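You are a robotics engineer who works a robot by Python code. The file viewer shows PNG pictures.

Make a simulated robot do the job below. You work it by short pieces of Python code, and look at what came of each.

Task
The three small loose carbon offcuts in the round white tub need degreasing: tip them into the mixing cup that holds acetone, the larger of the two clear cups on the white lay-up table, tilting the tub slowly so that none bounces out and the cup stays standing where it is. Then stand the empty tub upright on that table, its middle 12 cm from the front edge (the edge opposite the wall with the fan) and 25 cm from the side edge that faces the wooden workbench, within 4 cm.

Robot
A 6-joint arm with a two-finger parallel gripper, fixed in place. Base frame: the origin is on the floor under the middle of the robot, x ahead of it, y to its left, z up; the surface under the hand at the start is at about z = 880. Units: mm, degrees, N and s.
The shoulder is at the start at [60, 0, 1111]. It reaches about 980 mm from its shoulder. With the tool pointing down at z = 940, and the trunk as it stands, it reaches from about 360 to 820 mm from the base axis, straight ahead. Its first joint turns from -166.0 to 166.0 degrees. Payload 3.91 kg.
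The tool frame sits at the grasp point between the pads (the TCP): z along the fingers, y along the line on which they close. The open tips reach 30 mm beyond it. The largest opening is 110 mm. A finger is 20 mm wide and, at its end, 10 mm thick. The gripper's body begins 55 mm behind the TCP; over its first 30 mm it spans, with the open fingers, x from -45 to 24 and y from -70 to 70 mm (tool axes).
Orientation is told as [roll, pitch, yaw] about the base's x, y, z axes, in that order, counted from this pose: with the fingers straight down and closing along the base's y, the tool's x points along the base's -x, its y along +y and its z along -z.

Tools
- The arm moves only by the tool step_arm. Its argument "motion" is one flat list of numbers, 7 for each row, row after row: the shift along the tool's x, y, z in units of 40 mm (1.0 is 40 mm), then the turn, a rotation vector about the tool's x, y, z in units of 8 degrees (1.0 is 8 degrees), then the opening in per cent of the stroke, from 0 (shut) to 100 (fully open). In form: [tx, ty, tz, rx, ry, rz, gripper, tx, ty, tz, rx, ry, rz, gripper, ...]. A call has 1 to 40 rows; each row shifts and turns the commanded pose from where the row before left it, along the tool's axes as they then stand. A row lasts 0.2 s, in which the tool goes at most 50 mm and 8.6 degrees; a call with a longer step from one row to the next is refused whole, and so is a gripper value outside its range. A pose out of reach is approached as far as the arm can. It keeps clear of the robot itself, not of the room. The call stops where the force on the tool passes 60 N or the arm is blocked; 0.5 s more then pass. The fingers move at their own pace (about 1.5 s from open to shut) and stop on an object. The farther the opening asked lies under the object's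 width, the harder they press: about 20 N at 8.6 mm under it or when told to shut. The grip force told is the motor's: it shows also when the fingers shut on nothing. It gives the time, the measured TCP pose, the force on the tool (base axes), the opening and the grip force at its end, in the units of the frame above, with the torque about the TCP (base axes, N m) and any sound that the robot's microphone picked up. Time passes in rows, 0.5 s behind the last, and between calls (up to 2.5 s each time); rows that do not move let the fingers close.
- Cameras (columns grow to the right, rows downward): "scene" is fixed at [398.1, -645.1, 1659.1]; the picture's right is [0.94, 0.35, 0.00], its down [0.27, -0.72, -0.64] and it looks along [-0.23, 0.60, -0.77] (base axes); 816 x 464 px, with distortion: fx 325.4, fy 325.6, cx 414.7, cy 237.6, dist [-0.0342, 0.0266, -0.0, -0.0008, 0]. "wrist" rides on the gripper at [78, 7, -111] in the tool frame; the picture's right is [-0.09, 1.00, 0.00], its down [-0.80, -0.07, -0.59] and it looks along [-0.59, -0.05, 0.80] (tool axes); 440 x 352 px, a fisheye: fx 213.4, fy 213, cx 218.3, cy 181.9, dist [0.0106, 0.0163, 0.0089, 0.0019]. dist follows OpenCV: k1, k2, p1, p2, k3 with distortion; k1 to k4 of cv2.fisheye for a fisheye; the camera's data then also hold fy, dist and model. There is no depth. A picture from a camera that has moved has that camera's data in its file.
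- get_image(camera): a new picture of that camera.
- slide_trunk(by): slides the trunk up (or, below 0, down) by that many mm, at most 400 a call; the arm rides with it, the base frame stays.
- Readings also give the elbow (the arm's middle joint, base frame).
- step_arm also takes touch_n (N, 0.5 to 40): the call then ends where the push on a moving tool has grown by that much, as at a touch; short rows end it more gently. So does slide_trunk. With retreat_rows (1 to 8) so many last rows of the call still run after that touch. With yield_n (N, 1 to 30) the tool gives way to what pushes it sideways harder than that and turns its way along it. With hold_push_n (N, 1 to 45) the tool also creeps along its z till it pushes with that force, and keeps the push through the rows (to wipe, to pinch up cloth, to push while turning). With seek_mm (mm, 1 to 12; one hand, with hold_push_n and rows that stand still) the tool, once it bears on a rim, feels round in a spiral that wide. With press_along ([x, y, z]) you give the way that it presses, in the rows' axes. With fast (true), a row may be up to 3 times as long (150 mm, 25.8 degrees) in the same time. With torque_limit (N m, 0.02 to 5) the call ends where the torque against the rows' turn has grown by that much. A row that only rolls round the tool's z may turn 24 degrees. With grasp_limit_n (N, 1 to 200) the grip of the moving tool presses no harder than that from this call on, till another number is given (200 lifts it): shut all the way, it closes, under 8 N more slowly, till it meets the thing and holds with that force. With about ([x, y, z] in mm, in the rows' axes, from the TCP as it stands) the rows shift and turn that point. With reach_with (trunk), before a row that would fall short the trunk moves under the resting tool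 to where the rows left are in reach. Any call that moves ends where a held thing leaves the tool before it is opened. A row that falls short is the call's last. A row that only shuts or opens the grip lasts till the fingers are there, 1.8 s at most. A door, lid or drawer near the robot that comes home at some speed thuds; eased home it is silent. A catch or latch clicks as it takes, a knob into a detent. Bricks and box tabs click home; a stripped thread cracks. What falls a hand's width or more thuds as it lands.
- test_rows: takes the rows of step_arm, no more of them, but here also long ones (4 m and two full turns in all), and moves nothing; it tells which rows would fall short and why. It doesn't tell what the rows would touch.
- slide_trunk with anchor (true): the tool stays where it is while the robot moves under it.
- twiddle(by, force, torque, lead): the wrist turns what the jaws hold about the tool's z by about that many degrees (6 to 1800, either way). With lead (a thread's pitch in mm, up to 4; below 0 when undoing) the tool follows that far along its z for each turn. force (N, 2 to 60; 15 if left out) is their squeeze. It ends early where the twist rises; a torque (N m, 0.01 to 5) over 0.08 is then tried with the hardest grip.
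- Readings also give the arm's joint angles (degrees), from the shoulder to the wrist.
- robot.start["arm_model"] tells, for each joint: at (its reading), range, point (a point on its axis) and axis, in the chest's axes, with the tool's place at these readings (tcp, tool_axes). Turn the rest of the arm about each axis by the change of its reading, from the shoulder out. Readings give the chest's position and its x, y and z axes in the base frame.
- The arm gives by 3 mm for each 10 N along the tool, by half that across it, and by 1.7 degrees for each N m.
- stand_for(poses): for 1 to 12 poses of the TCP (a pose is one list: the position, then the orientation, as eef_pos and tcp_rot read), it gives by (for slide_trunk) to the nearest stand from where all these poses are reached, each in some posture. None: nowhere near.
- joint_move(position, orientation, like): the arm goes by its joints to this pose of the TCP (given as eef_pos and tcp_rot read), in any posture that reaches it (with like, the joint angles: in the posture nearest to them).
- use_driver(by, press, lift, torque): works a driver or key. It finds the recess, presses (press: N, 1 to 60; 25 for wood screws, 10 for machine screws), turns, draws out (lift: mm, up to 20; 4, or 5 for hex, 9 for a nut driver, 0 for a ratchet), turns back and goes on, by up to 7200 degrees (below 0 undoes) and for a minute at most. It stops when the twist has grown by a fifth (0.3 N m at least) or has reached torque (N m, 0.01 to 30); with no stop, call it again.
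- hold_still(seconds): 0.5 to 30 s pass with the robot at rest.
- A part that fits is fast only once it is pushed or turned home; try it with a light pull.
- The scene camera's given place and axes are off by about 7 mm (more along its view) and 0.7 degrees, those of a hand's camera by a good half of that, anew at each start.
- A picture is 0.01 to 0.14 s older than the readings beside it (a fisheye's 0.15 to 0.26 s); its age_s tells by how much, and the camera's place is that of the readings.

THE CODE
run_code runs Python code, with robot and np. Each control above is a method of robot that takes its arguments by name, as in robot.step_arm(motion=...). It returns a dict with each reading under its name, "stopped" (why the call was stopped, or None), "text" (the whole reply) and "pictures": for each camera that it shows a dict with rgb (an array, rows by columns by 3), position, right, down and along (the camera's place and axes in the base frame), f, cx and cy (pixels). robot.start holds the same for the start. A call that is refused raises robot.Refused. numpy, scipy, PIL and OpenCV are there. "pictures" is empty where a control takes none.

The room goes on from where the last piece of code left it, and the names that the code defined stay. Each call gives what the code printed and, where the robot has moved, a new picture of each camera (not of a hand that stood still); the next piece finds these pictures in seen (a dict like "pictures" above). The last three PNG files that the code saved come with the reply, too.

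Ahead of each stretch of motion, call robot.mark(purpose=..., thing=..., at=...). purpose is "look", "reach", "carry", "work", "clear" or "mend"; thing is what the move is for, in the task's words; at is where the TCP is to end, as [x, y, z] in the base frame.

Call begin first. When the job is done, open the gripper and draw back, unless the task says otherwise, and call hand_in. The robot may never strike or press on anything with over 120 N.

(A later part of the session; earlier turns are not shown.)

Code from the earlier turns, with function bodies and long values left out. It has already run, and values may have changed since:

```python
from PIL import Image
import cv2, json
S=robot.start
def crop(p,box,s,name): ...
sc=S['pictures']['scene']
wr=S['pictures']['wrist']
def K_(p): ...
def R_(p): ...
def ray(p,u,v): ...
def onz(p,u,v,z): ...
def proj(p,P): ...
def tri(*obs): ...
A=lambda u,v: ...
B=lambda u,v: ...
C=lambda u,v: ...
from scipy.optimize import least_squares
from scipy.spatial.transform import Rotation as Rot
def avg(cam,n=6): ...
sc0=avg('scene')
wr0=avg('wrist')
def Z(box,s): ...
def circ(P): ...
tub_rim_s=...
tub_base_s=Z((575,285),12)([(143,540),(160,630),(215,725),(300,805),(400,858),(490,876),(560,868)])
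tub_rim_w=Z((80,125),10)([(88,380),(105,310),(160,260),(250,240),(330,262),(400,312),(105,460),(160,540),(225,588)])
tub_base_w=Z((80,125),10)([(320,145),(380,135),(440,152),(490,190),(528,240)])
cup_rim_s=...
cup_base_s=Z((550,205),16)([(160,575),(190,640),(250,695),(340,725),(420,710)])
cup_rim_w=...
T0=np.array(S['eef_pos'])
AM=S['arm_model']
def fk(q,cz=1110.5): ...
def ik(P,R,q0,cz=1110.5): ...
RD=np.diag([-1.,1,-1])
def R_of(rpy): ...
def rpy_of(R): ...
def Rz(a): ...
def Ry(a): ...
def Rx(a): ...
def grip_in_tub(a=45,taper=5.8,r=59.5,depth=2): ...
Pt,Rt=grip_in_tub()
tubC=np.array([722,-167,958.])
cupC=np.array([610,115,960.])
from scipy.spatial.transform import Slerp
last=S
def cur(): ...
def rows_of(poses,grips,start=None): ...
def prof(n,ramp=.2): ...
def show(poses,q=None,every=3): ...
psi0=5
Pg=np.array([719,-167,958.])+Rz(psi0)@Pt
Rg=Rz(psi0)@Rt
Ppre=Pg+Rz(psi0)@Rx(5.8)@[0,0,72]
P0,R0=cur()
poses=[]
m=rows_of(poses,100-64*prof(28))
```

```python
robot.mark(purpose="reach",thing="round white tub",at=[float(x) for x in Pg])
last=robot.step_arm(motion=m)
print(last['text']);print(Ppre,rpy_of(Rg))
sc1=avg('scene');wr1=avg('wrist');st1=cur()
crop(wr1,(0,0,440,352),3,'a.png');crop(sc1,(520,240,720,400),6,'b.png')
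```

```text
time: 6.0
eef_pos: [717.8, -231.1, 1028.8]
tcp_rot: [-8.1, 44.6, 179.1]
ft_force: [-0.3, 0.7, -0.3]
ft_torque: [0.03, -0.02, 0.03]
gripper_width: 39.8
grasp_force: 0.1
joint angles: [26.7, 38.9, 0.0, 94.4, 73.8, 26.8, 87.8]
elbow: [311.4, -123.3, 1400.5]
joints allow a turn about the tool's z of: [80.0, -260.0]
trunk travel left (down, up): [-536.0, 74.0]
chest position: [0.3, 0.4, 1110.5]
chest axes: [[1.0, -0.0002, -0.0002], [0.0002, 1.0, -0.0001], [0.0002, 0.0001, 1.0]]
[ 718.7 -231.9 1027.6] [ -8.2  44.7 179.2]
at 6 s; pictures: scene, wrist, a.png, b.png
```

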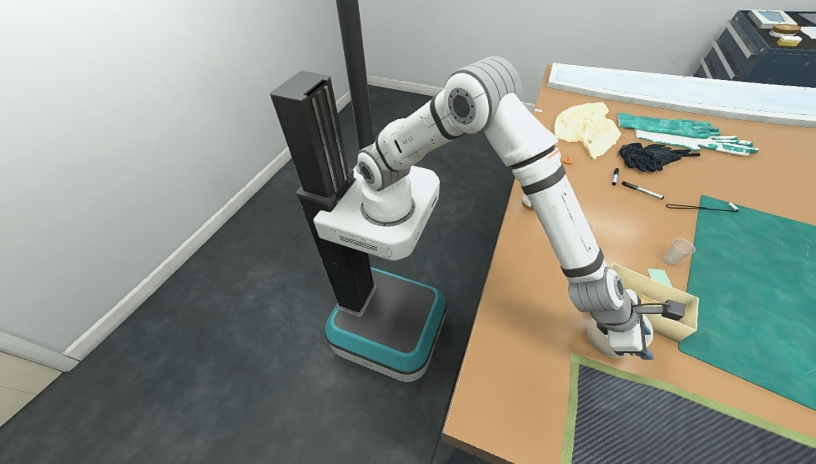

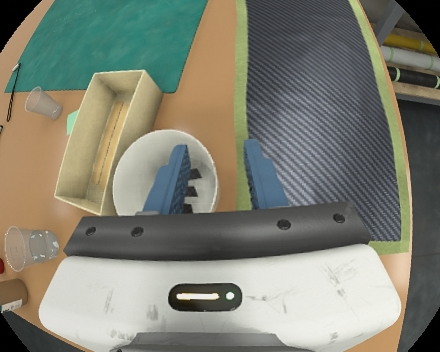

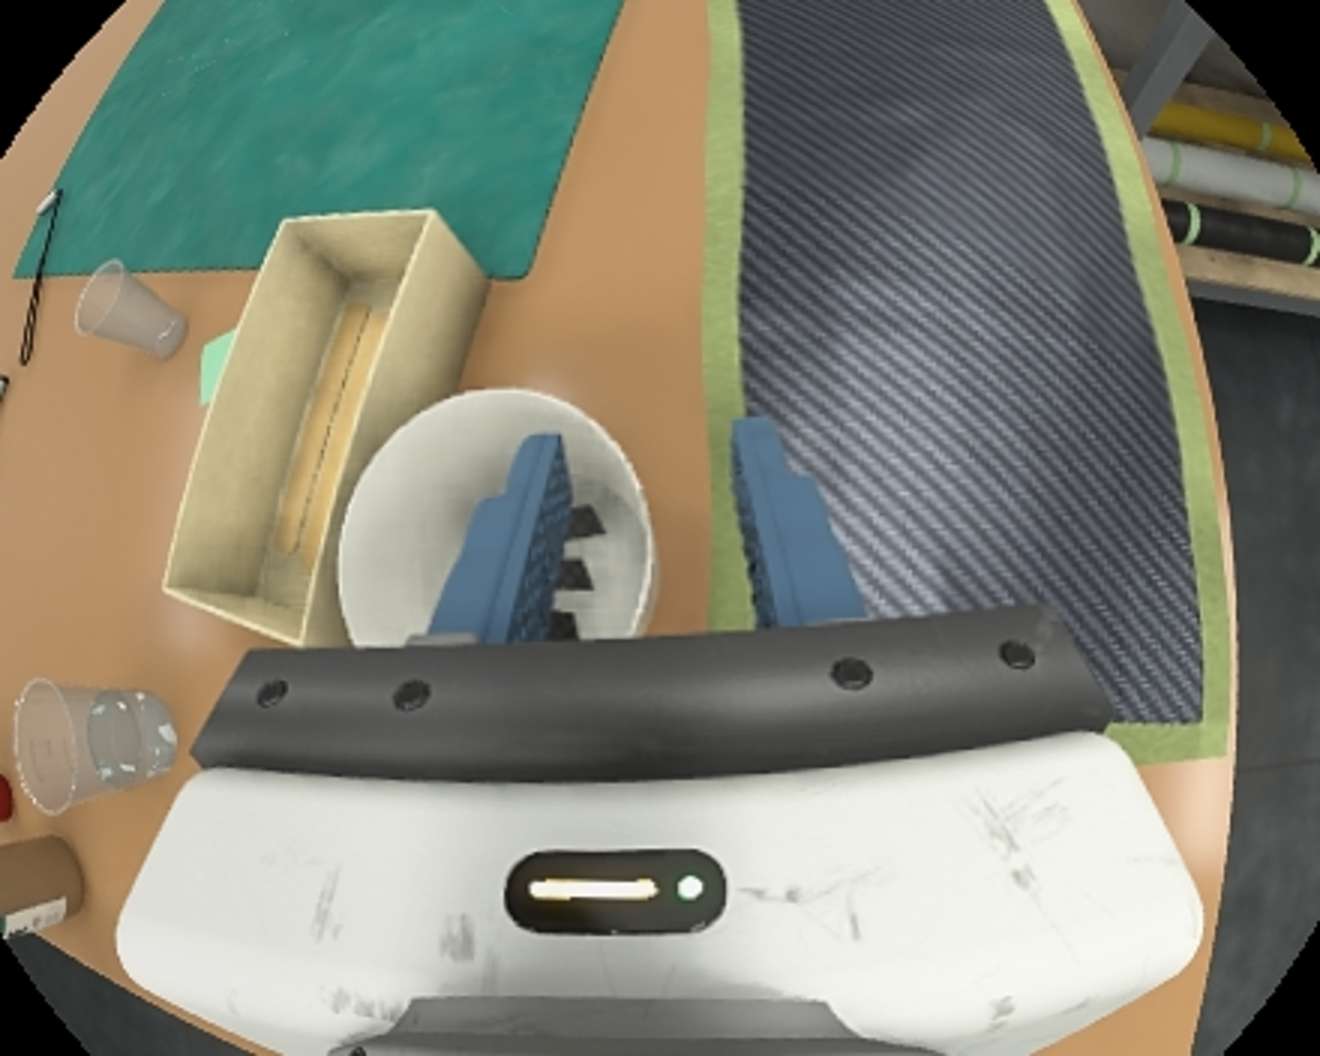

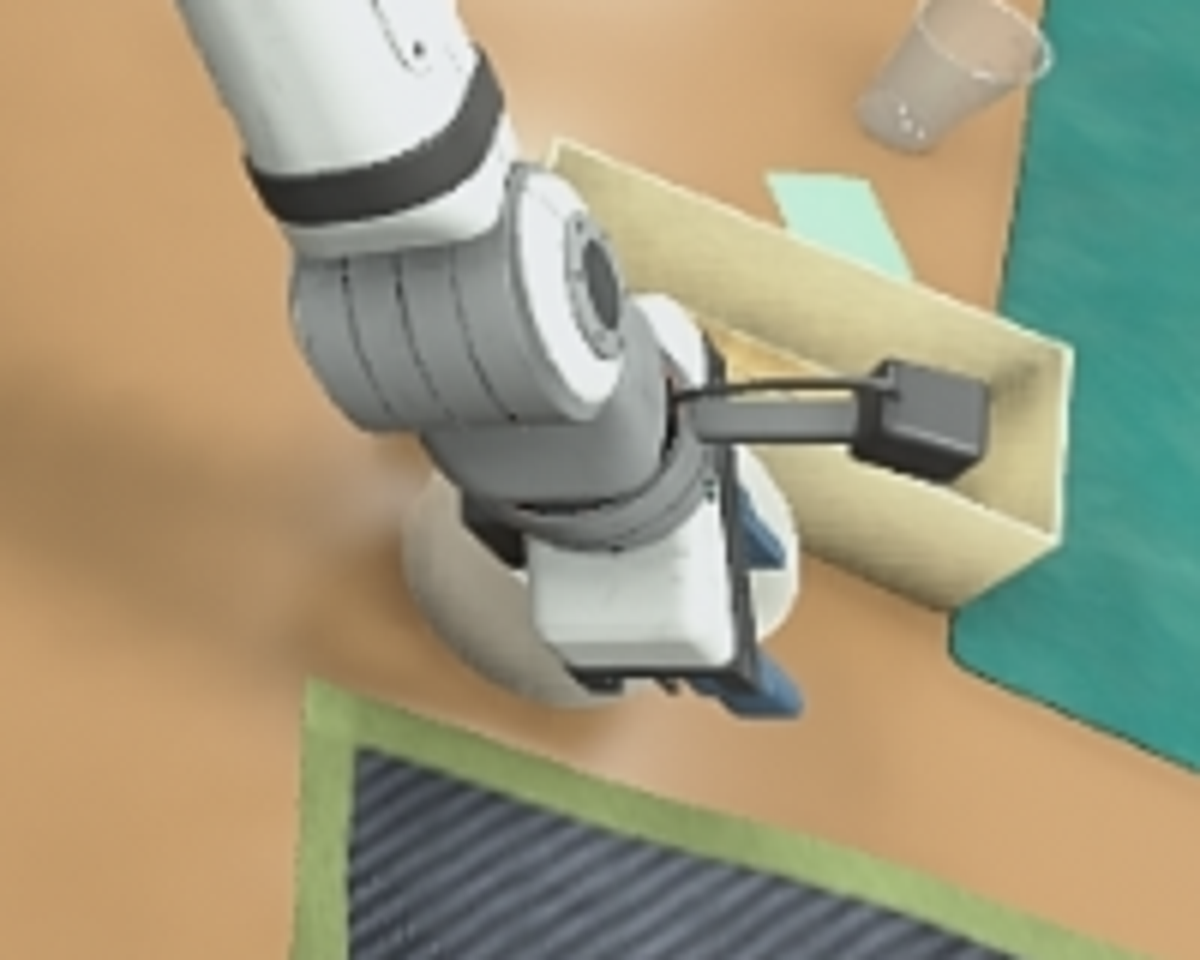

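```python
print({a:b for a,b in wr1.items() if a!='rgb'})
from PIL import ImageDraw
feat={ # name: scene, wr0, wr1
'boxA':[B(439,380),(173.6,153.9),C(165,591)],
'boxB':[B(951,588),(174.3,212.6),C(284,220)],
'boxC':[B(937,780),(143.0,209.7),C(432,210)],
'boxD':[B(393,540),None,C(301,643)],
'tapeO':[A(455,940),(89.8,131.4),None],
'tapeO2':[None,C(100,432),C(1226,756)],
'tapeI2':[None,C(115,444),C(1203,721)],
'note1':[B(646,413),C(637,533),C(201,405)],
'note2':[B(748,419),C(653,567),C(202,347)],
'mat1':[A(845,464),None,C(14,277)],
'mat2':[B(829,898),None,C(529,280)],
'corner':[A(68,1178),C(15,237),None],
'orange':[A(444,361),C(1102,272),None],
'cap':[A(368,398),C(835,139),None],
'cap2':[A(408,374),C(971,208),None],
}
views=[sc0,wr0,wr1]
def sheet(names,fn,h=9,s=12):
    W=(2*h+1)*s;im=Image.new('RGB',(W*len(names),W*3))
    for i,n in enumerate(names):
        for j,uv in enumerate(feat[n][:3]):
            if uv is None: continue
            M=np.array([[1/s,0,uv[0]-(W/2-.5)/s],[0,1/s,uv[1]-(W/2-.5)/s]])
            t=cv2.warpAffine(views[j]['rgb'].astype(np.uint8),M,(W,W),flags=cv2.INTER_CUBIC|cv2.WARP_INVERSE_MAP)
            t=Image.fromarray(t);d=ImageDraw.Draw(t);c=W/2
            d.ellipse([c-2,c-2,c+2,c+2],fill='red');d.text((3,3),n,fill='red');d.rectangle([0,0,W-1,W-1],outline='black')
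            im.paste(t,(i*W,j*W))
    im.save(fn)
N=list(feat)
sheet(N[:5],'a.png');sheet(N[5:10],'b.png');sheet(N[10:],'c.png')
```

```text
{'position': array([ 696.4, -255.5, 1159.8]), 'right': array([ 0. , -1. , -0.2]), 'down': array([-1. , -0. , -0.1]), 'along': array([ 0.1,  0.2, -1. ]), 'f': 213.4, 'cx': 218.3, 'cy': 181.9, 'fy': 213.0, 'dist': array([0., 0., 0., 0.]), 'model': 'fisheye', 'age_s': 0.248}
at 6 s; pictures: a.png, b.png, c.png
```

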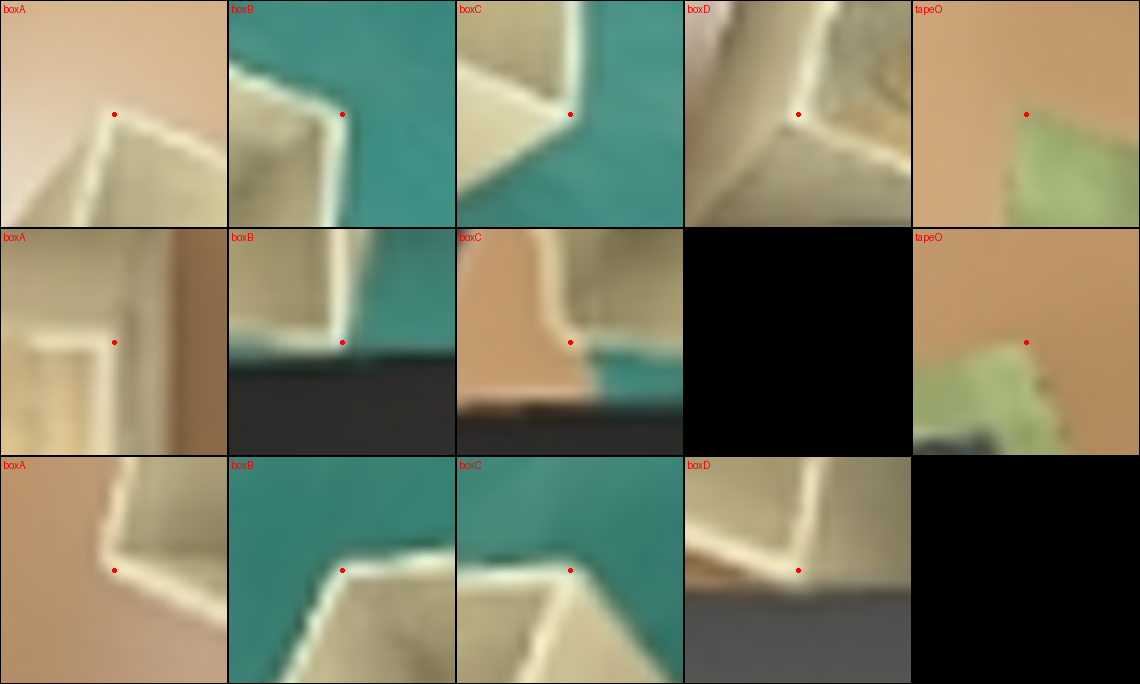

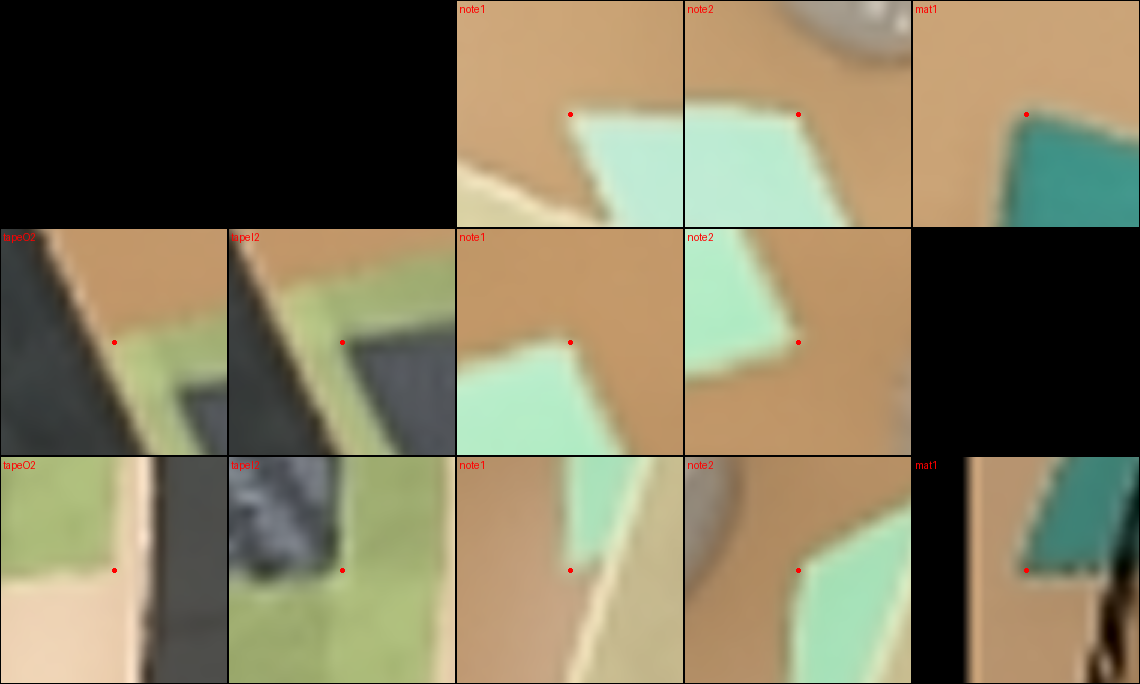

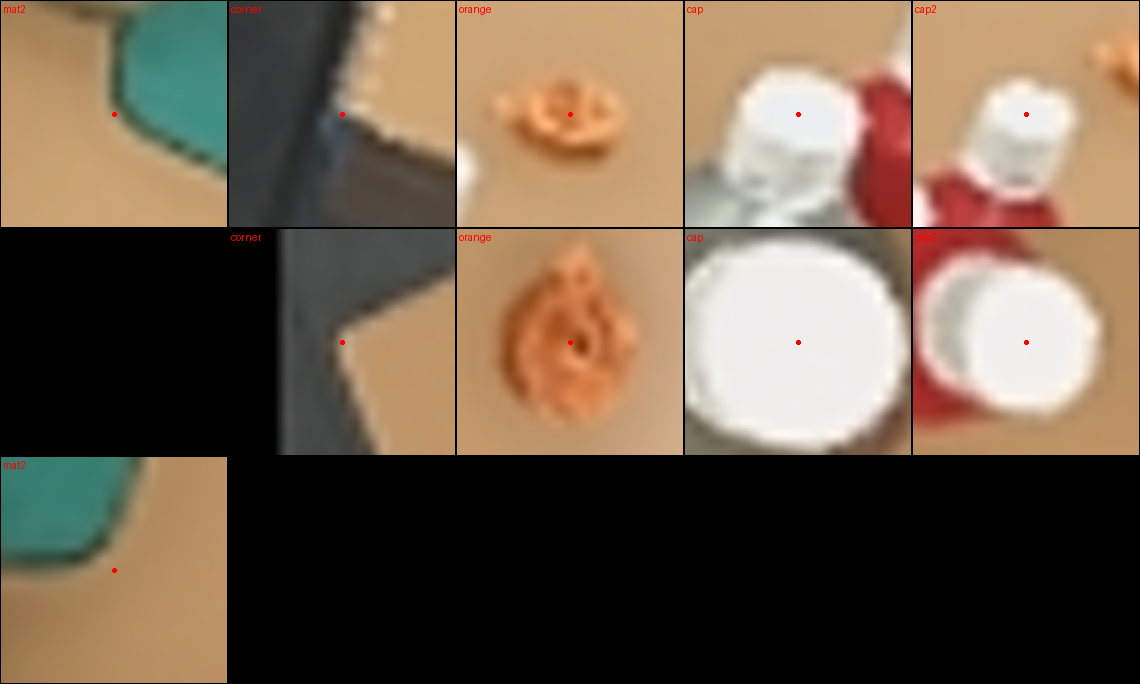

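```python
crop(wr1,(0,215,70,285),14,'a.png');crop(wr1,(105,120,295,225),7,'b.png');crop(wr0,(270,125,330,185),12,'c.png')
```

```text
at 6 s; pictures: a.png, b.png, c.png
```

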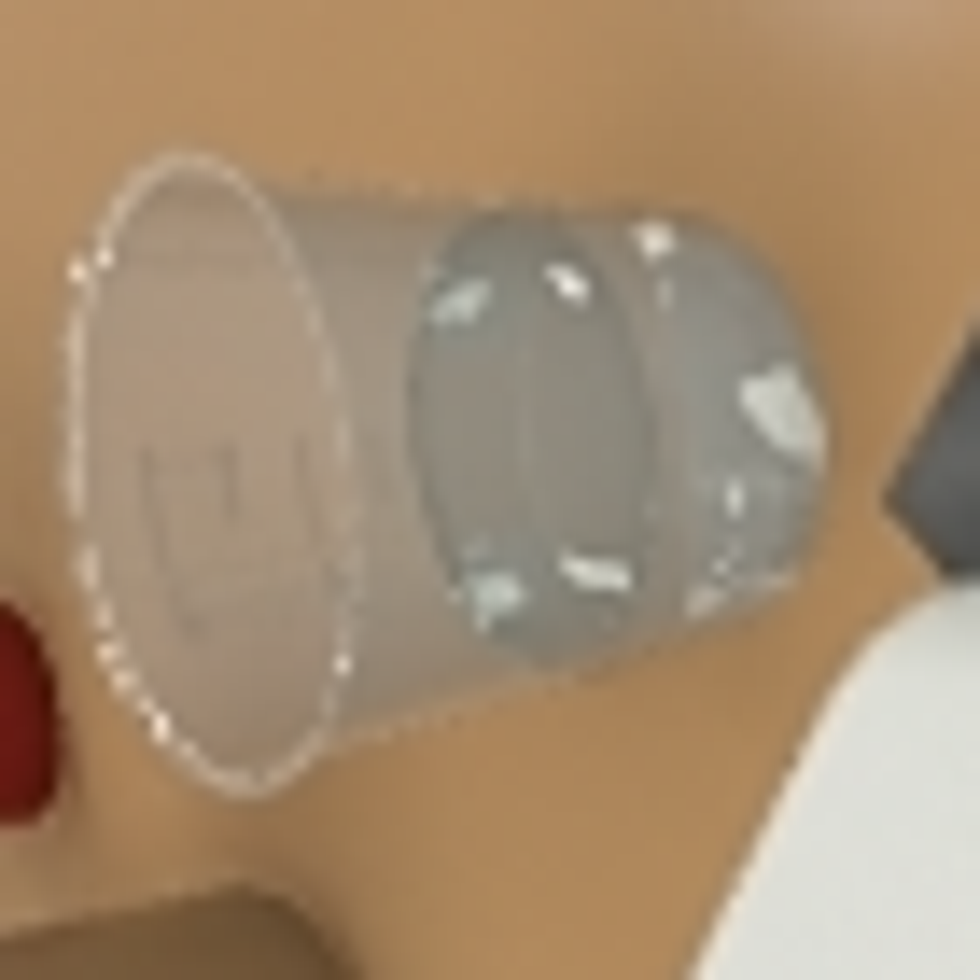

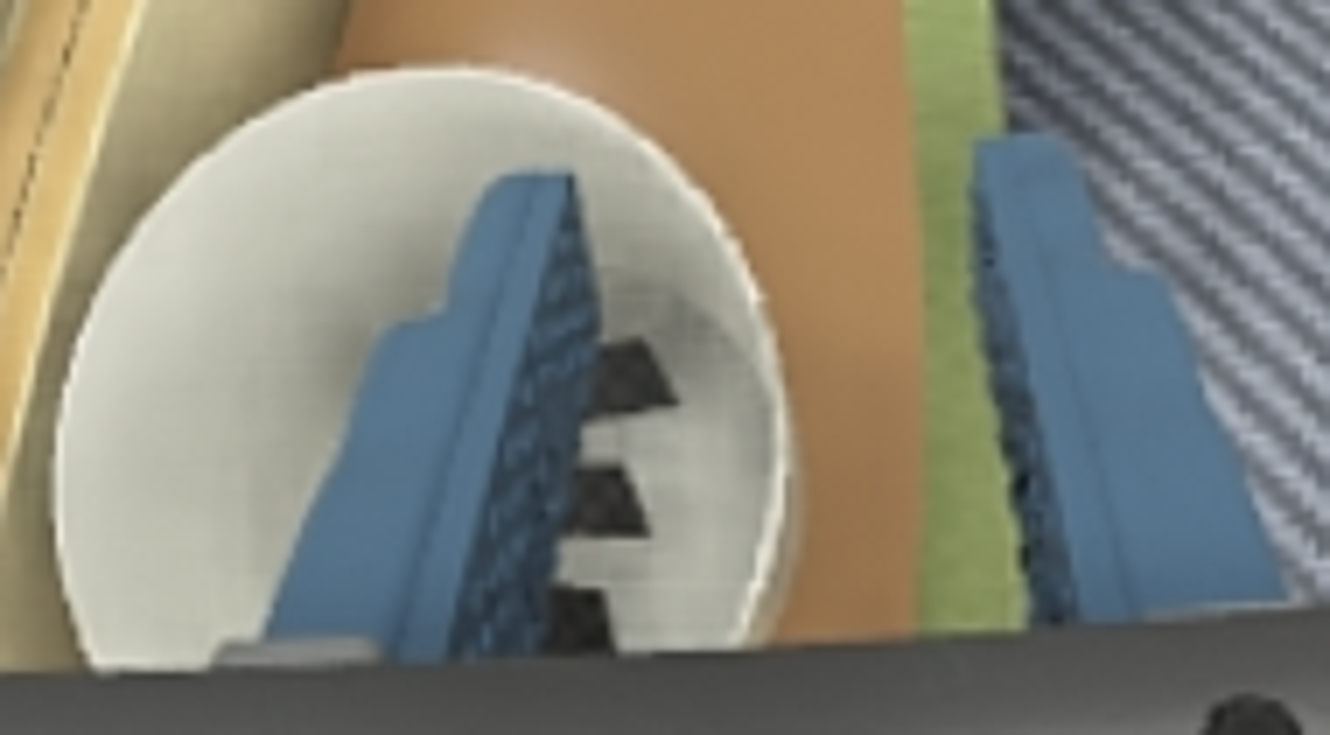

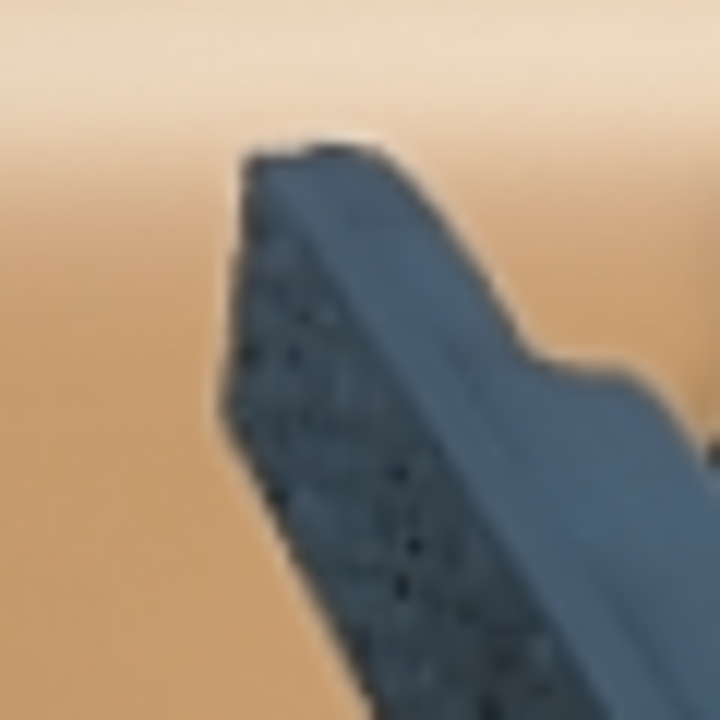

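```python
def adj(n,j,du,dv): feat[n][j]=(feat[n][j][0]+du/12,feat[n][j][1]+dv/12)
adj('boxA',0,-3,0);adj('boxA',1,-8,-2);adj('boxA',2,-5,-8);adj('boxB',0,-4,3);adj('boxC',0,-3,-2);adj('boxC',2,-2,4);adj('boxD',0,-2,5);adj('boxD',2,0,3);adj('boxC',1,-4,-2)
adj('note1',0,-3,-5);adj('note1',1,0,-6);adj('note1',2,-5,5);adj('note2',1,2,8);adj('tapeI2',2,-5,5);adj('tapeO',0,-5,-8);adj('tapeO',1,0,-5);adj('mat1',0,-8,-8);adj('mat1',2,-14,6);adj('corner',0,-5,-3);adj('corner',1,-4,-5);adj('orange',1,6,0);adj('orange',0,0,-6);adj('cap2',1,6,-3);adj('cap2',0,2,-4);adj('cap',1,8,0);adj('mat2',2,-10,-4);adj('mat2',0,0,6)
cup_rim_1=Z((0,215),14)([(180,158),(130,195),(100,262),(78,360),(73,470),(88,570),(115,675),(160,725),(205,772),(250,788),(300,765),(343,665),(356,560),(345,440),(315,320),(275,230),(230,175)])
cup_base_1=Z((0,215),14)([(720,225),(775,275),(810,345),(828,440),(818,530),(790,585)])
cup_base_0=Z((180,80),16)([(380,250),(440,213),(495,203),(560,215),(620,255)])
tub_rim_1=Z((105,120),7)([(97,660),(68,570),(59,470),(75,360),(130,240),(220,145),(330,87),(450,70),(560,93),(660,155),(730,245),(770,350),(782,460),(770,560),(742,635)])
tips_s=Z((570,20),8)([(200,966),(275,979),(208,750),(278,761)])
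tips_w0=Z((80,125),10)([(627,240),(688,445)])+Z((270,125),12)([(243,155),(218,415)])
tips_w1=Z((105,120),7)([(574,172),(603,325),(975,143)])
def corr(p,x):
    q=dict(p);R=R_(p);q['position']=np.array(p['position'])+R.T@x[:3]
    R2=Rot.from_rotvec(np.radians(x[3:6])).as_matrix()@R
    q['right'],q['down'],q['along']=R2;return q
X0=np.array([tri(*[(views[j],*uv) for j,uv in enumerate(feat[n]) if uv is not None])[0] for n in N])
ang=np.linspace(0,2*np.pi,361)
def cres(p,pts,c,r,R=np.eye(3)):
    uv=proj(p,np.array(c)+r*np.c_[np.cos(ang),np.sin(ang),0*ang]@R.T);pts=np.array(pts)
    mid=(uv[1:]+uv[:-1])/2;i=np.argmin(((pts[:,None]-mid[None])**2).sum(2),1)
    t=uv[i+1]-uv[i];t/=np.linalg.norm(t,axis=1)[:,None];d=pts-mid[i]
    return d[:,0]*t[:,1]-d[:,1]*t[:,0]
flat=['tapeO','tapeO2','tapeI2','note1','note2','corner','mat1','mat2']
def res(x,parts=False):
    cs=[corr(sc0,x[:6]),corr(wr0,x[6:12]),corr(wr1,x[6:12])]
    tub=x[12:17];cup=x[17:22];zt=x[22];tz=x[23];X=x[24:].reshape(-1,3);o={}
    o['prior']=np.r_[x[:3]/[5,5,8],x[3:6]/.6,x[6:9]/[3,3,4],x[9:12]/.35,(tz-30)/1.5,(zt-880)/4]*.5
    o['pts']=np.concatenate([proj(cs[j],X[i])[0]-uv for i,n in enumerate(N) for j,uv in enumerate(feat[n]) if uv is not None])
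    o['flat']=np.array([(X[N.index(n),2]-zt-.5)*.5 for n in flat])
    o['tub']=np.r_[cres(cs[0],tub_rim_s,tub[:3],tub[3]),cres(cs[1],tub_rim_w,tub[:3],tub[3]),cres(cs[2],tub_rim_1,tub[:3],tub[3]),cres(cs[0],tub_base_s,[*tub[:2],zt],tub[4]),cres(cs[1],tub_base_w,[*tub[:2],zt],tub[4])]*.7
    o['cup']=np.r_[cres(cs[0],cup_rim_s,cup[:3],cup[3]),cres(cs[1],cup_rim_w,cup[:3],cup[3]),cres(cs[2],cup_rim_1,cup[:3],cup[3]),cres(cs[0],cup_base_s,[*cup[:2],zt],cup[4]),cres(cs[1],cup_base_0,[*cup[:2],zt],cup[4]),cres(cs[2],cup_base_1,[*cup[:2],zt],cup[4])]*.7
    W=lambda st,L:st[0]+np.array(L,float)@st[1].T
    s0=(T0,RD)
    o['tips']=np.r_[(proj(cs[0],W(s0,[[10,-63,tz],[-10,-63,tz],[10,55,tz],[-10,55,tz]]))-tips_s).ravel(),
       (proj(cs[1],W(s0,[[10,-55,tz],[-10,-55,tz],[10,55,tz],[-10,55,tz]]))-tips_w0).ravel(),
       (proj(cs[2],W(st1,[[10,-19.9,tz],[-10,-19.9,tz],[10,19.9,tz]]))-tips_w1).ravel()]*.7
    return o if parts else np.concatenate(list(o.values()))
x0=np.r_[np.zeros(12),720,-167,958,60,52,607,113,960,37.5,28,880,30,X0.ravel()]
sol=least_squares(res,x0,loss='soft_l1',f_scale=.7,diff_step=None,x_scale=1.0);x=sol.x
np.set_printoptions(precision=2)
print('scene',x[:6],'wrist',x[6:12]);print('tub',x[12:17],'cup',x[17:22],'table',x[22],'tip',x[23])
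print({k:round(float(np.sqrt(np.mean(v**2))),2) for k,v in res(x,True).items()})
for n,p in zip(N,x[24:].reshape(-1,3)): print(n,p)
print('sd',(np.sqrt(np.diag(np.linalg.inv(sol.jac.T@sol.jac)))*.5)[:24])
XS,XW=x[:6].copy(),x[6:12].copy();tubP=x[12:17].copy();cupP=x[17:22].copy();ZT=x[22]
for uv in [(68,1178),(170,825),(260,515),(380,75),(280,1270)]: print(onz(corr(sc0,XS),*A(*uv),ZT))
for uv in [(300,112),(760,42),(1275,113)]: print(onz(corr(wr0,XW),*C(*uv),ZT))
for uv in [(1237,756),(1190,300),(1200,1000)]: print(onz(corr(wr1,XW),*C(*uv),ZT))
for q in Z((105,120),7)([(600,345),(640,336),(680,403),(585,418),(580,466),(622,464),(652,537),(562,537),(552,588),(606,588),(618,652)]): print('piece',onz(corr(wr1,XW),*q,ZT+5))
```

```text
scene [ 1.8  -2.9  18.46 -0.01  0.45  0.02] wrist [ 2.1   1.73  1.62  0.03 -0.04  0.33]
tub [ 718.97 -164.2   962.04   58.81   49.26] cup [608.57 114.17 961.26  37.3   28.09] table 881.7014826724445 tip 29.053022559818352
{'prior': 0.4, 'pts': 0.15, 'flat': 0.1, 'tub': 0.24, 'cup': 0.2, 'tips': 1.22}
boxA [701.64  16.42 949.74]
boxB [894.61 -21.27 949.38]
boxC [ 875.3  -116.05  950.56]
boxD [683.22 -78.13 949.4 ]
tapeO [ 635.37 -235.57  882.39]
tapeO2 [ 632.85 -493.24  882.29]
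tapeI2 [ 650.66 -476.5   882.35]
note1 [824.24  95.21 881.84]
note2 [869.65 107.31 882.03]
mat1 [1021.16  503.74  882.18]
mat2 [ 874.98 -138.01  882.2 ]
corner [ 400.6  -500.64  881.89]
orange [570.63 527.15 892.17]
cap [ 474.35  244.11 1014.55]
cap2 [514.21 342.73 986.72]
sd [2.36 2.89 2.17 0.16 0.16 0.14 0.61 0.93 1.56 0.1  0.08 0.15 0.98 0.51
 1.99 0.32 0.8  0.74 0.71 1.84 0.29 0.7  2.01 1.24]
[ 401.1 -500.9  881.7]
[ 401.13 -218.35  881.7 ]
[403.14 178.71 881.7 ]
[ 399.71 1410.23  881.7 ]
[ 546.28 -501.73  881.7 ]
[ 397.94 -129.9   881.7 ]
[401.73 224.29 881.7 ]
[400.83 713.56 881.7 ]
[ 631.92 -501.3   881.7 ]
[ 869.99 -499.47  881.7 ]
[ 501.55 -498.83  881.7 ]
piece [ 750.14 -173.02  886.7 ]
piece [ 751.84 -180.96  886.7 ]
piece [ 738.81 -189.43  886.7 ]
piece [ 735.87 -170.75  886.7 ]
piece [ 726.58 -170.21  886.7 ]
piece [ 727.05 -178.56  886.7 ]
piece [ 713.29 -185.02  886.7 ]
piece [ 712.88 -167.23  886.7 ]
piece [ 703.08 -165.65  886.7 ]
piece [ 703.43 -176.4   886.7 ]
piece [ 691.43 -179.21  886.7 ]
at 6 s; pictures: none, as the robot has not moved
```

```python
Rt=Rx(7)@Ry(-45)@Rz(180)@RD
Pt=np.array([-5,-55.8,-5.])
Pg=tubP[:3]+Rz(psi0)@Pt;Rg=Rz(psi0)@Rt
def line(P1,R1,n,ramp=.3,start=None):
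    P0,R0=start or cur();sl=Slerp([0,1],Rot.from_matrix([R0,R1]))
    return [(P0+(P1-P0)*s,sl(min(s,1)).as_matrix()) for s in prof(n,ramp)]
poses=line(Pg,Rg,8)
g=list(np.linspace(36,20,8))+[0,0,0]
poses+= [poses[-1]]*3
robot.mark(purpose="reach",thing="round white tub",at=[float(v) for v in Pg])
last=robot.step_arm(motion=rows_of(poses,g))
print(last['text']);print(Pg,rpy_of(Rg))
sc2=avg('scene');wr2=avg('wrist');st2=cur()
crop(wr2,(0,0,440,352),3,'a.png');crop(sc2,(520,240,720,400),6,'b.png')
```

```text
rows 11 max step 13.0 mm 0.23 deg
time: 8.8
eef_pos: [719.1, -221.0, 955.3]
tcp_rot: [-9.6, 44.6, 178.2]
ft_force: [0.0, 0.0, 0.6]
mean force: [0.16, 0.09, 0.22]
ft_torque: [-0.02, -0.02, -0.01]
gripper_width: 7.9
grasp_force: 19.9
joint angles: [25.9, 45.4, 0.0, 95.8, 90.1, 25.8, 71.0]
elbow: [339.0, -134.5, 1365.2]
joints allow a turn about the tool's z of: [100.0, -240.0]
trunk travel left (down, up): [-536.0, 74.0]
chest position: [0.4, 0.3, 1110.5]
chest axes: [[1.0, -0.0001, -0.0002], [0.0001, 1.0, 0.0], [0.0002, 0.0, 1.0]]
[ 718.85 -220.22  957.04] [ -9.85  44.57 178.05]
at 9 s; pictures: scene, wrist, a.png, b.png
```

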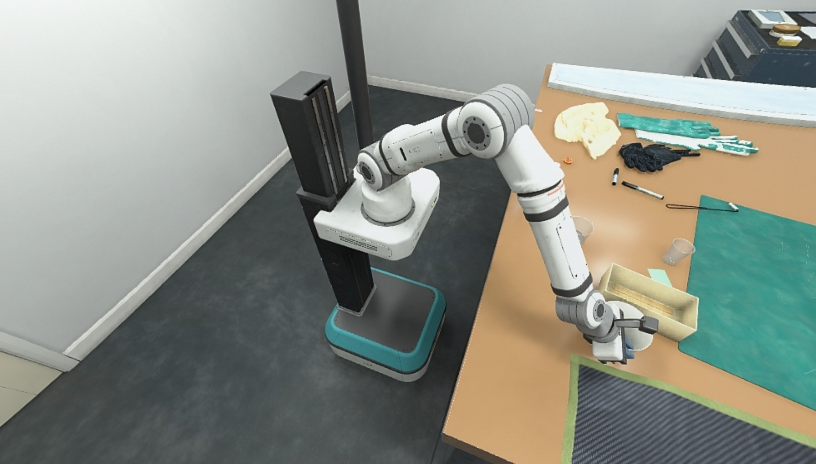

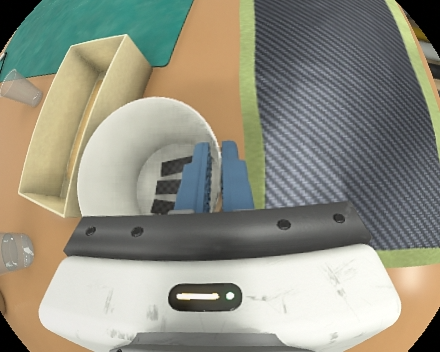

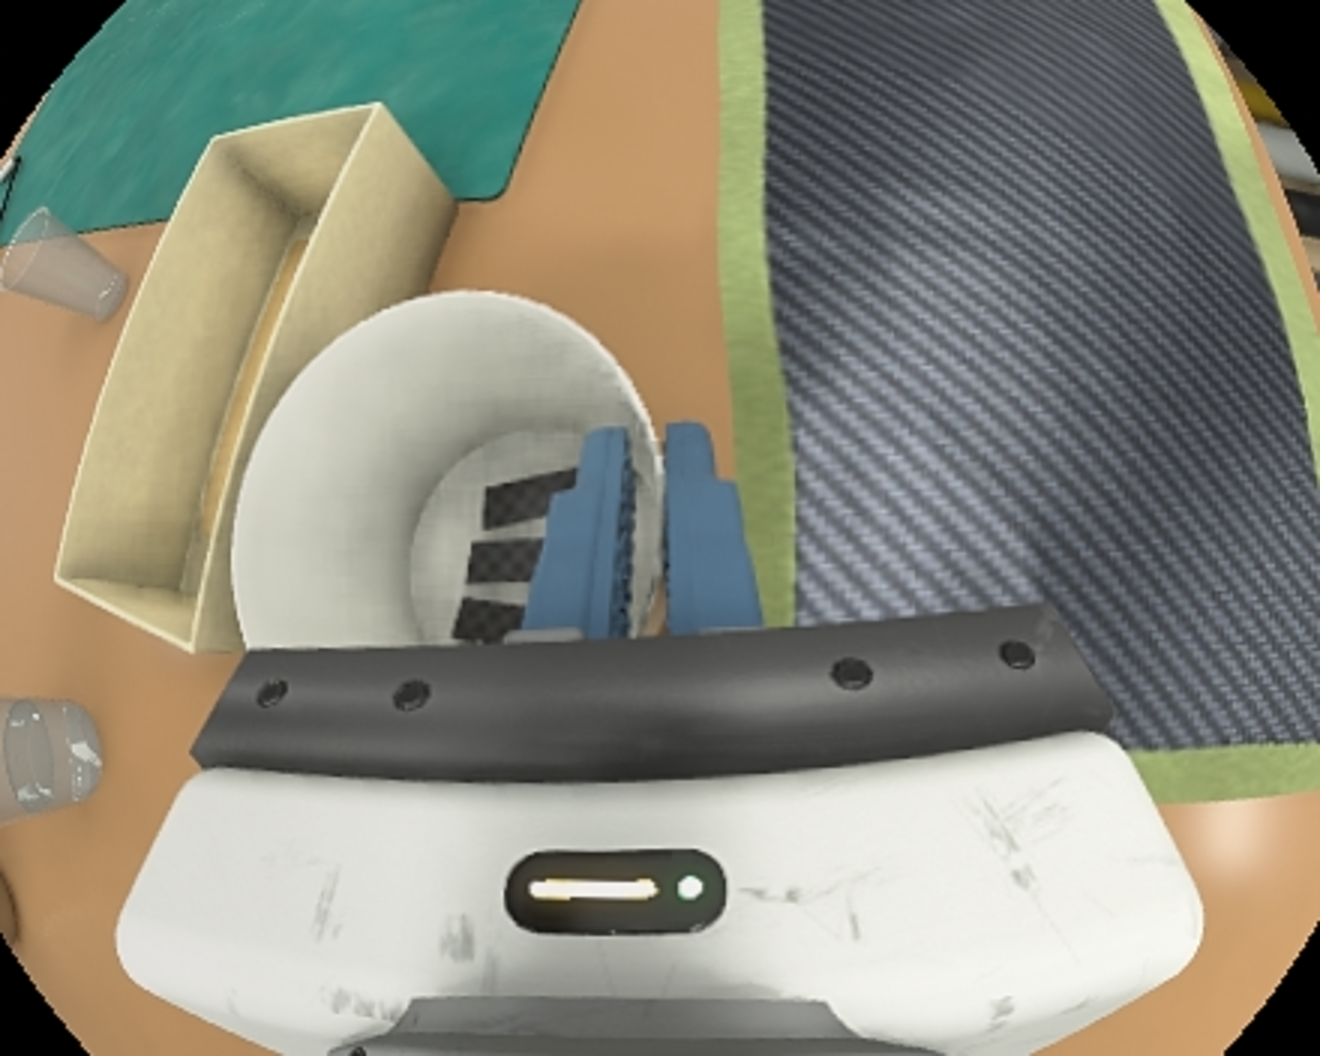

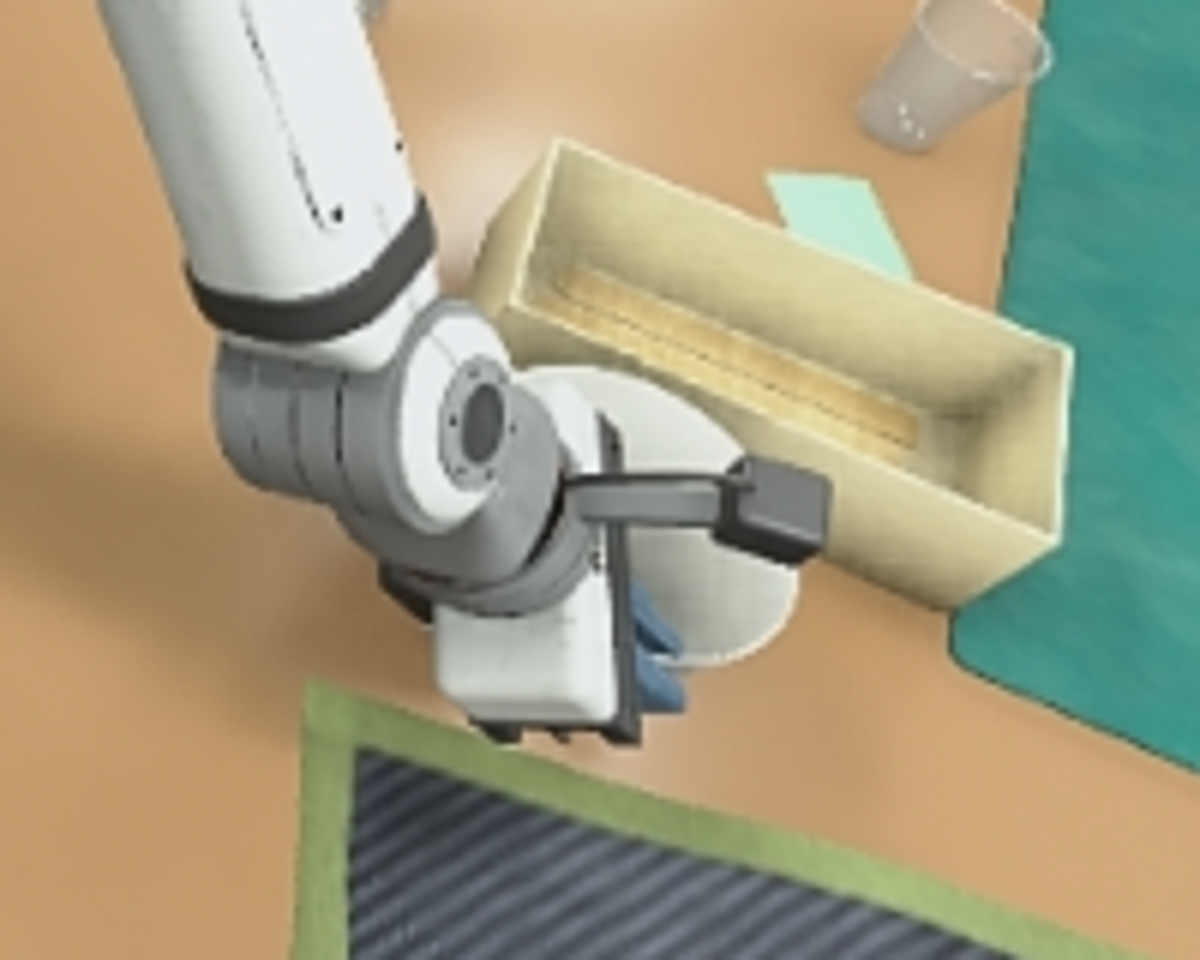

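```python
from scipy.ndimage import map_coordinates
def tub_curve(O,Rb,r,h): return O+np.c_[r*np.cos(ang),r*np.sin(ang),0*ang-h]@Rb.T
def overlay(p,curves,fn,box=None,s=3):
    box=box or (0,0,p['rgb'].shape[1],p['rgb'].shape[0])
    im=Image.fromarray(p['rgb'].astype(np.uint8)).crop(box);im=im.resize((im.width*s,im.height*s),Image.BICUBIC);d=ImageDraw.Draw(im)
    for c,col in curves:
        for u,v in proj(p,c[::5]):
            a,b=(u-box[0]+.5)*s,(v-box[1]+.5)*s;d.ellipse([a-1.2,b-1.2,a+1.2,b+1.2],fill=col)
    im.save(fn)
O0=tubP[:3].copy();Rb0=Rz(psi0)
w2=corr(wr2,XW)
rim2=[C(*q) for q in [(246,640),(233,565),(243,490),(275,410),(330,345),(400,303),(470,292),(540,308),(595,350),(635,405),(657,460)]]
flo2=[C(*q) for q in [(420,630),(411,570),(420,510),(455,460),(505,433)]]
print(circ([onz(w2,*q,962) for q in rim2]),circ([onz(w2,*q,884) for q in flo2]))
for q in [(485,487),(482,530),(472,543),(466,582),(461,597),(452,638)]: print(onz(w2,*C(*q),886))
overlay(w2,[(tub_curve(O0,Rb0,58.8,0),'red'),(tub_curve(O0,Rb0,48,78),'blue')],'a.png',(60,80,280,240),6)
# hand in the tub frame
Pt=Rb0.T@(st2[0]-O0);Rt=Rb0.T@st2[1];print(Pt)
cupC=cupP[:3].copy();PSI=95
def pour_tub(th,d,h,lat=0,psi=None):
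    psi=PSI if psi is None else psi
    Rb=Rz(psi)@Ry(th);return cupC+Rz(psi)@[d,lat,h]-Rb@[58.8,0,0],Rb
def hand(O,Rb): return O+Rb@Pt,Rb@Rt
from scipy.spatial import cKDTree
def cone(c,r0,r1,z0,z1,n=25): return np.vstack([np.c_[c[0]+(r0+(r1-r0)*t)*np.cos(ang[::3]),c[1]+(r0+(r1-r0)*t)*np.sin(ang[::3]),0*ang[::3]+z0+(z1-z0)*t] for t in np.linspace(0,1,n)])
def boxp(lo,hi,n=9): return np.array(np.meshgrid(*[np.linspace(a,b,n) for a,b in zip(lo,hi)])).reshape(3,-1).T
bx=x[24:].reshape(-1,3)[:4]
obst={'cup':cone(cupC,28.5,38.5,ZT,cupC[2]+1),'box':np.array([[*(bx[i]+(bx[(i+1)%4]-bx[i])*t)[:2],z] for i in range(4) for t in np.linspace(0,1,60) for z in np.linspace(ZT,951,15)]),
 'bottles':np.vstack([cone([474,244],38,38,ZT,1016),cone([514,343],25,25,ZT,990)]),'cup2':cone([900,175],35,35,ZT,965)}
trees={k:cKDTree(v) for k,v in obst.items()}
tubpts=np.vstack([cone([0,0],49.5,60,-81,0),cone([0,0],0,49,-81,-81,8)])
handpts=np.vstack([boxp([-10,-22,-55],[10,22,30]),boxp([-48,-75,-130],[28,75,-55]),boxp([55,-18,-140],[105,32,-90]),boxp([-55,-55,-260],[55,55,-130])])
def clear(O,Rb):
    P,R=hand(O,Rb);a=O+tubpts@Rb.T;b=P+handpts@R.T
    return {**{k:(round(t.query(a)[0].min()),round(t.query(b)[0].min())) for k,t in trees.items()},'table':(round(a[:,2].min()-ZT),round(b[:,2].min()-ZT))}
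def tilt1(s): return pour_tub(62*s,-52+32*s,22+70*(1-s)**1.15)
Oa=tilt1(0)[0]
n1,n2,ov=22,24,6;n=n1+n2-ov
s1=np.r_[prof(n1,.3),np.ones(n-n1)];s2=np.r_[np.zeros(n-n2),prof(n2,.25)]
tubs=[]
for a,b in zip(s1,s2):
    c1=O0+[0,-5,125];c2=Oa+[20,-140,15]
    O=(1-a)**3*O0+3*a*(1-a)**2*c1+3*a*a*(1-a)*c2+a**3*Oa
    k=np.clip((a-.05)/.95,0,1);k=k*k*(2-k)
    tubs.append((O+tilt1(b)[0]-Oa,Rz(psi0+(PSI-psi0)*k)@Ry(62*b)))
poses=[hand(*t) for t in tubs]
for i in range(0,n,3): print(i,tubs[i][0],clear(*tubs[i]))
show(poses)
for th in (80,100,115,130): print(th,clear(*pour_tub(th,-20,10)),ik(*hand(*pour_tub(th,-20,10)),[-20,50,0,70,-40,80,130])[0])
m=rows_of(poses,0);print(robot.test_rows(motion=m)['text'])
```

```text
[ 717.6  -166.93   58.39    0.43] [ 718.04 -166.5    48.12    0.68]
[ 743.76 -148.97  886.  ]
[ 728.34 -149.1   886.  ]
[ 723.74 -145.52  886.  ]
[ 709.99 -144.15  886.  ]
[ 704.68 -142.5   886.  ]
[ 690.19 -139.72  886.  ]
[ -4.82 -56.59  -6.74]
0 [ 718.97 -164.22  962.57] {'cup': (201, 231), 'box': (19, 88), 'bottles': (378, 386), 'cup2': (290, 359), 'table': (0, 43)}
3 [ 717.93 -164.67  985.26] {'cup': (202, 234), 'box': (22, 97), 'bottles': (378, 388), 'cup2': (291, 364), 'table': (23, 66)}
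6 [ 706.88 -160.23 1029.42] {'cup': (200, 247), 'box': (26, 111), 'bottles': (369, 394), 'cup2': (298, 366), 'table': (67, 110)}
9 [ 684.68 -143.38 1055.76] {'cup': (181, 261), 'box': (28, 109), 'bottles': (345, 396), 'cup2': (299, 353), 'table': (93, 137)}
12 [ 658.13 -111.03 1063.99] {'cup': (144, 222), 'box': (32, 92), 'bottles': (306, 379), 'cup2': (290, 327), 'table': (101, 145)}
15 [ 633.54  -60.22 1060.69] {'cup': (90, 155), 'box': (29, 73), 'bottles': (249, 313), 'cup2': (271, 272), 'table': (98, 142)}
18 [ 620.15   -7.8  1054.13] {'cup': (38, 100), 'box': (34, 66), 'bottles': (196, 252), 'cup2': (250, 232), 'table': (90, 135)}
21 [ 617.68   10.09 1050.56] {'cup': (30, 84), 'box': (35, 62), 'bottles': (179, 237), 'cup2': (244, 223), 'table': (80, 130)}
24 [ 616.96   18.23 1047.92] {'cup': (32, 78), 'box': (35, 59), 'bottles': (173, 233), 'cup2': (241, 219), 'table': (73, 128)}
27 [ 616.1    28.14 1045.08] {'cup': (30, 71), 'box': (36, 58), 'bottles': (167, 226), 'cup2': (236, 208), 'table': (68, 126)}
30 [ 615.09   39.69 1041.87] {'cup': (24, 63), 'box': (38, 59), 'bottles': (162, 205), 'cup2': (231, 196), 'table': (67, 126)}
33 [ 613.95   52.66 1038.29] {'cup': (18, 56), 'box': (41, 61), 'bottles': (156, 183), 'cup2': (226, 184), 'table': (68, 124)}
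36 [ 612.95   64.05 1035.51] {'cup': (13, 51), 'box': (45, 65), 'bottles': (150, 166), 'cup2': (222, 175), 'table': (71, 122)}
39 [ 612.72   66.75 1035.18] {'cup': (12, 50), 'box': (46, 66), 'bottles': (149, 162), 'cup2': (221, 173), 'table': (72, 122)}
0 [ 719.1  -221.02  955.83] [25.95 45.56  0.   95.52 89.63 25.81 71.54] 0.0
3 [ 718.11 -221.47  978.52] [26.04 43.23  0.   95.65 85.   26.01 76.56] 0.0
6 [ 713.48 -216.65 1022.68] [27.05 39.63  0.   94.03 72.22 32.13 84.96] 0.0
9 [ 707.59 -195.36 1049.02] [27.94 39.82  0.   88.69 61.16 46.59 83.89] 0.0
12 [ 699.54 -149.9  1057.25] [26.   42.81  0.   81.5  52.64 63.08 76.84] 0.0
15 [ 687.27  -78.65 1053.95] [20.19 46.07  0.   75.79 45.59 76.36 68.05] 0.0
18 [ 676.89  -10.88 1047.55] [13.26 47.3   0.   73.65 40.1  81.37 63.36] 0.0
21 [ 674.57    9.08 1044.8 ] [ 9.38 45.37  0.   74.64 32.92 77.49 66.61] 0.0
24 [ 673.94   16.29 1043.32] [ 5.99 43.06  0.   76.23 24.14 72.36 73.05] 0.0
27 [ 673.14   25.5  1041.79] [ 2.09 41.4   0.   77.53 14.43 68.39 80.98] 0.0
30 [ 672.17   36.58 1040.  ] [-2.19 40.58  0.   78.39  3.92 66.08 90.15] 0.0
33 [ 671.05   49.34 1037.89] [-6.7  40.69  0.   78.68 -6.94 65.82 99.97] 0.0
36 [ 670.05   60.76 1036.33] [-10.4   41.49   0.    78.39 -15.52  67.26 107.81] 0.0
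39 [ 669.81   63.5  1036.27] [-11.24  41.74   0.    78.24 -17.41  67.82 109.53] 0.0
80 {'cup': (7, 44), 'box': (55, 75), 'bottles': (142, 132), 'cup2': (216, 157), 'table': (85, 120)} [-17.92  45.6    0.    76.24 -33.62  75.27 123.06]
100 {'cup': (13, 48), 'box': (76, 91), 'bottles': (126, 102), 'cup2': (213, 147), 'table': (88, 119)} [-24.    51.92   0.    71.96 -47.98  88.03 132.56]
115 {'cup': (15, 49), 'box': (89, 101), 'bottles': (109, 84), 'cup2': (210, 139), 'table': (88, 82)} [-27.28  58.14   0.    67.96 -57.42  98.42 136.6 ]
130 {'cup': (15, 48), 'box': (100, 110), 'bottles': (91, 73), 'cup2': (207, 132), 'table': (89, 45)} [-29.33  65.17   0.    63.48 -66.75 108.81 138.31]
rows 40 max step 27.0 mm 8.19 deg
every row is in reach
at 9 s; pictures: scene, wrist, a.png
```

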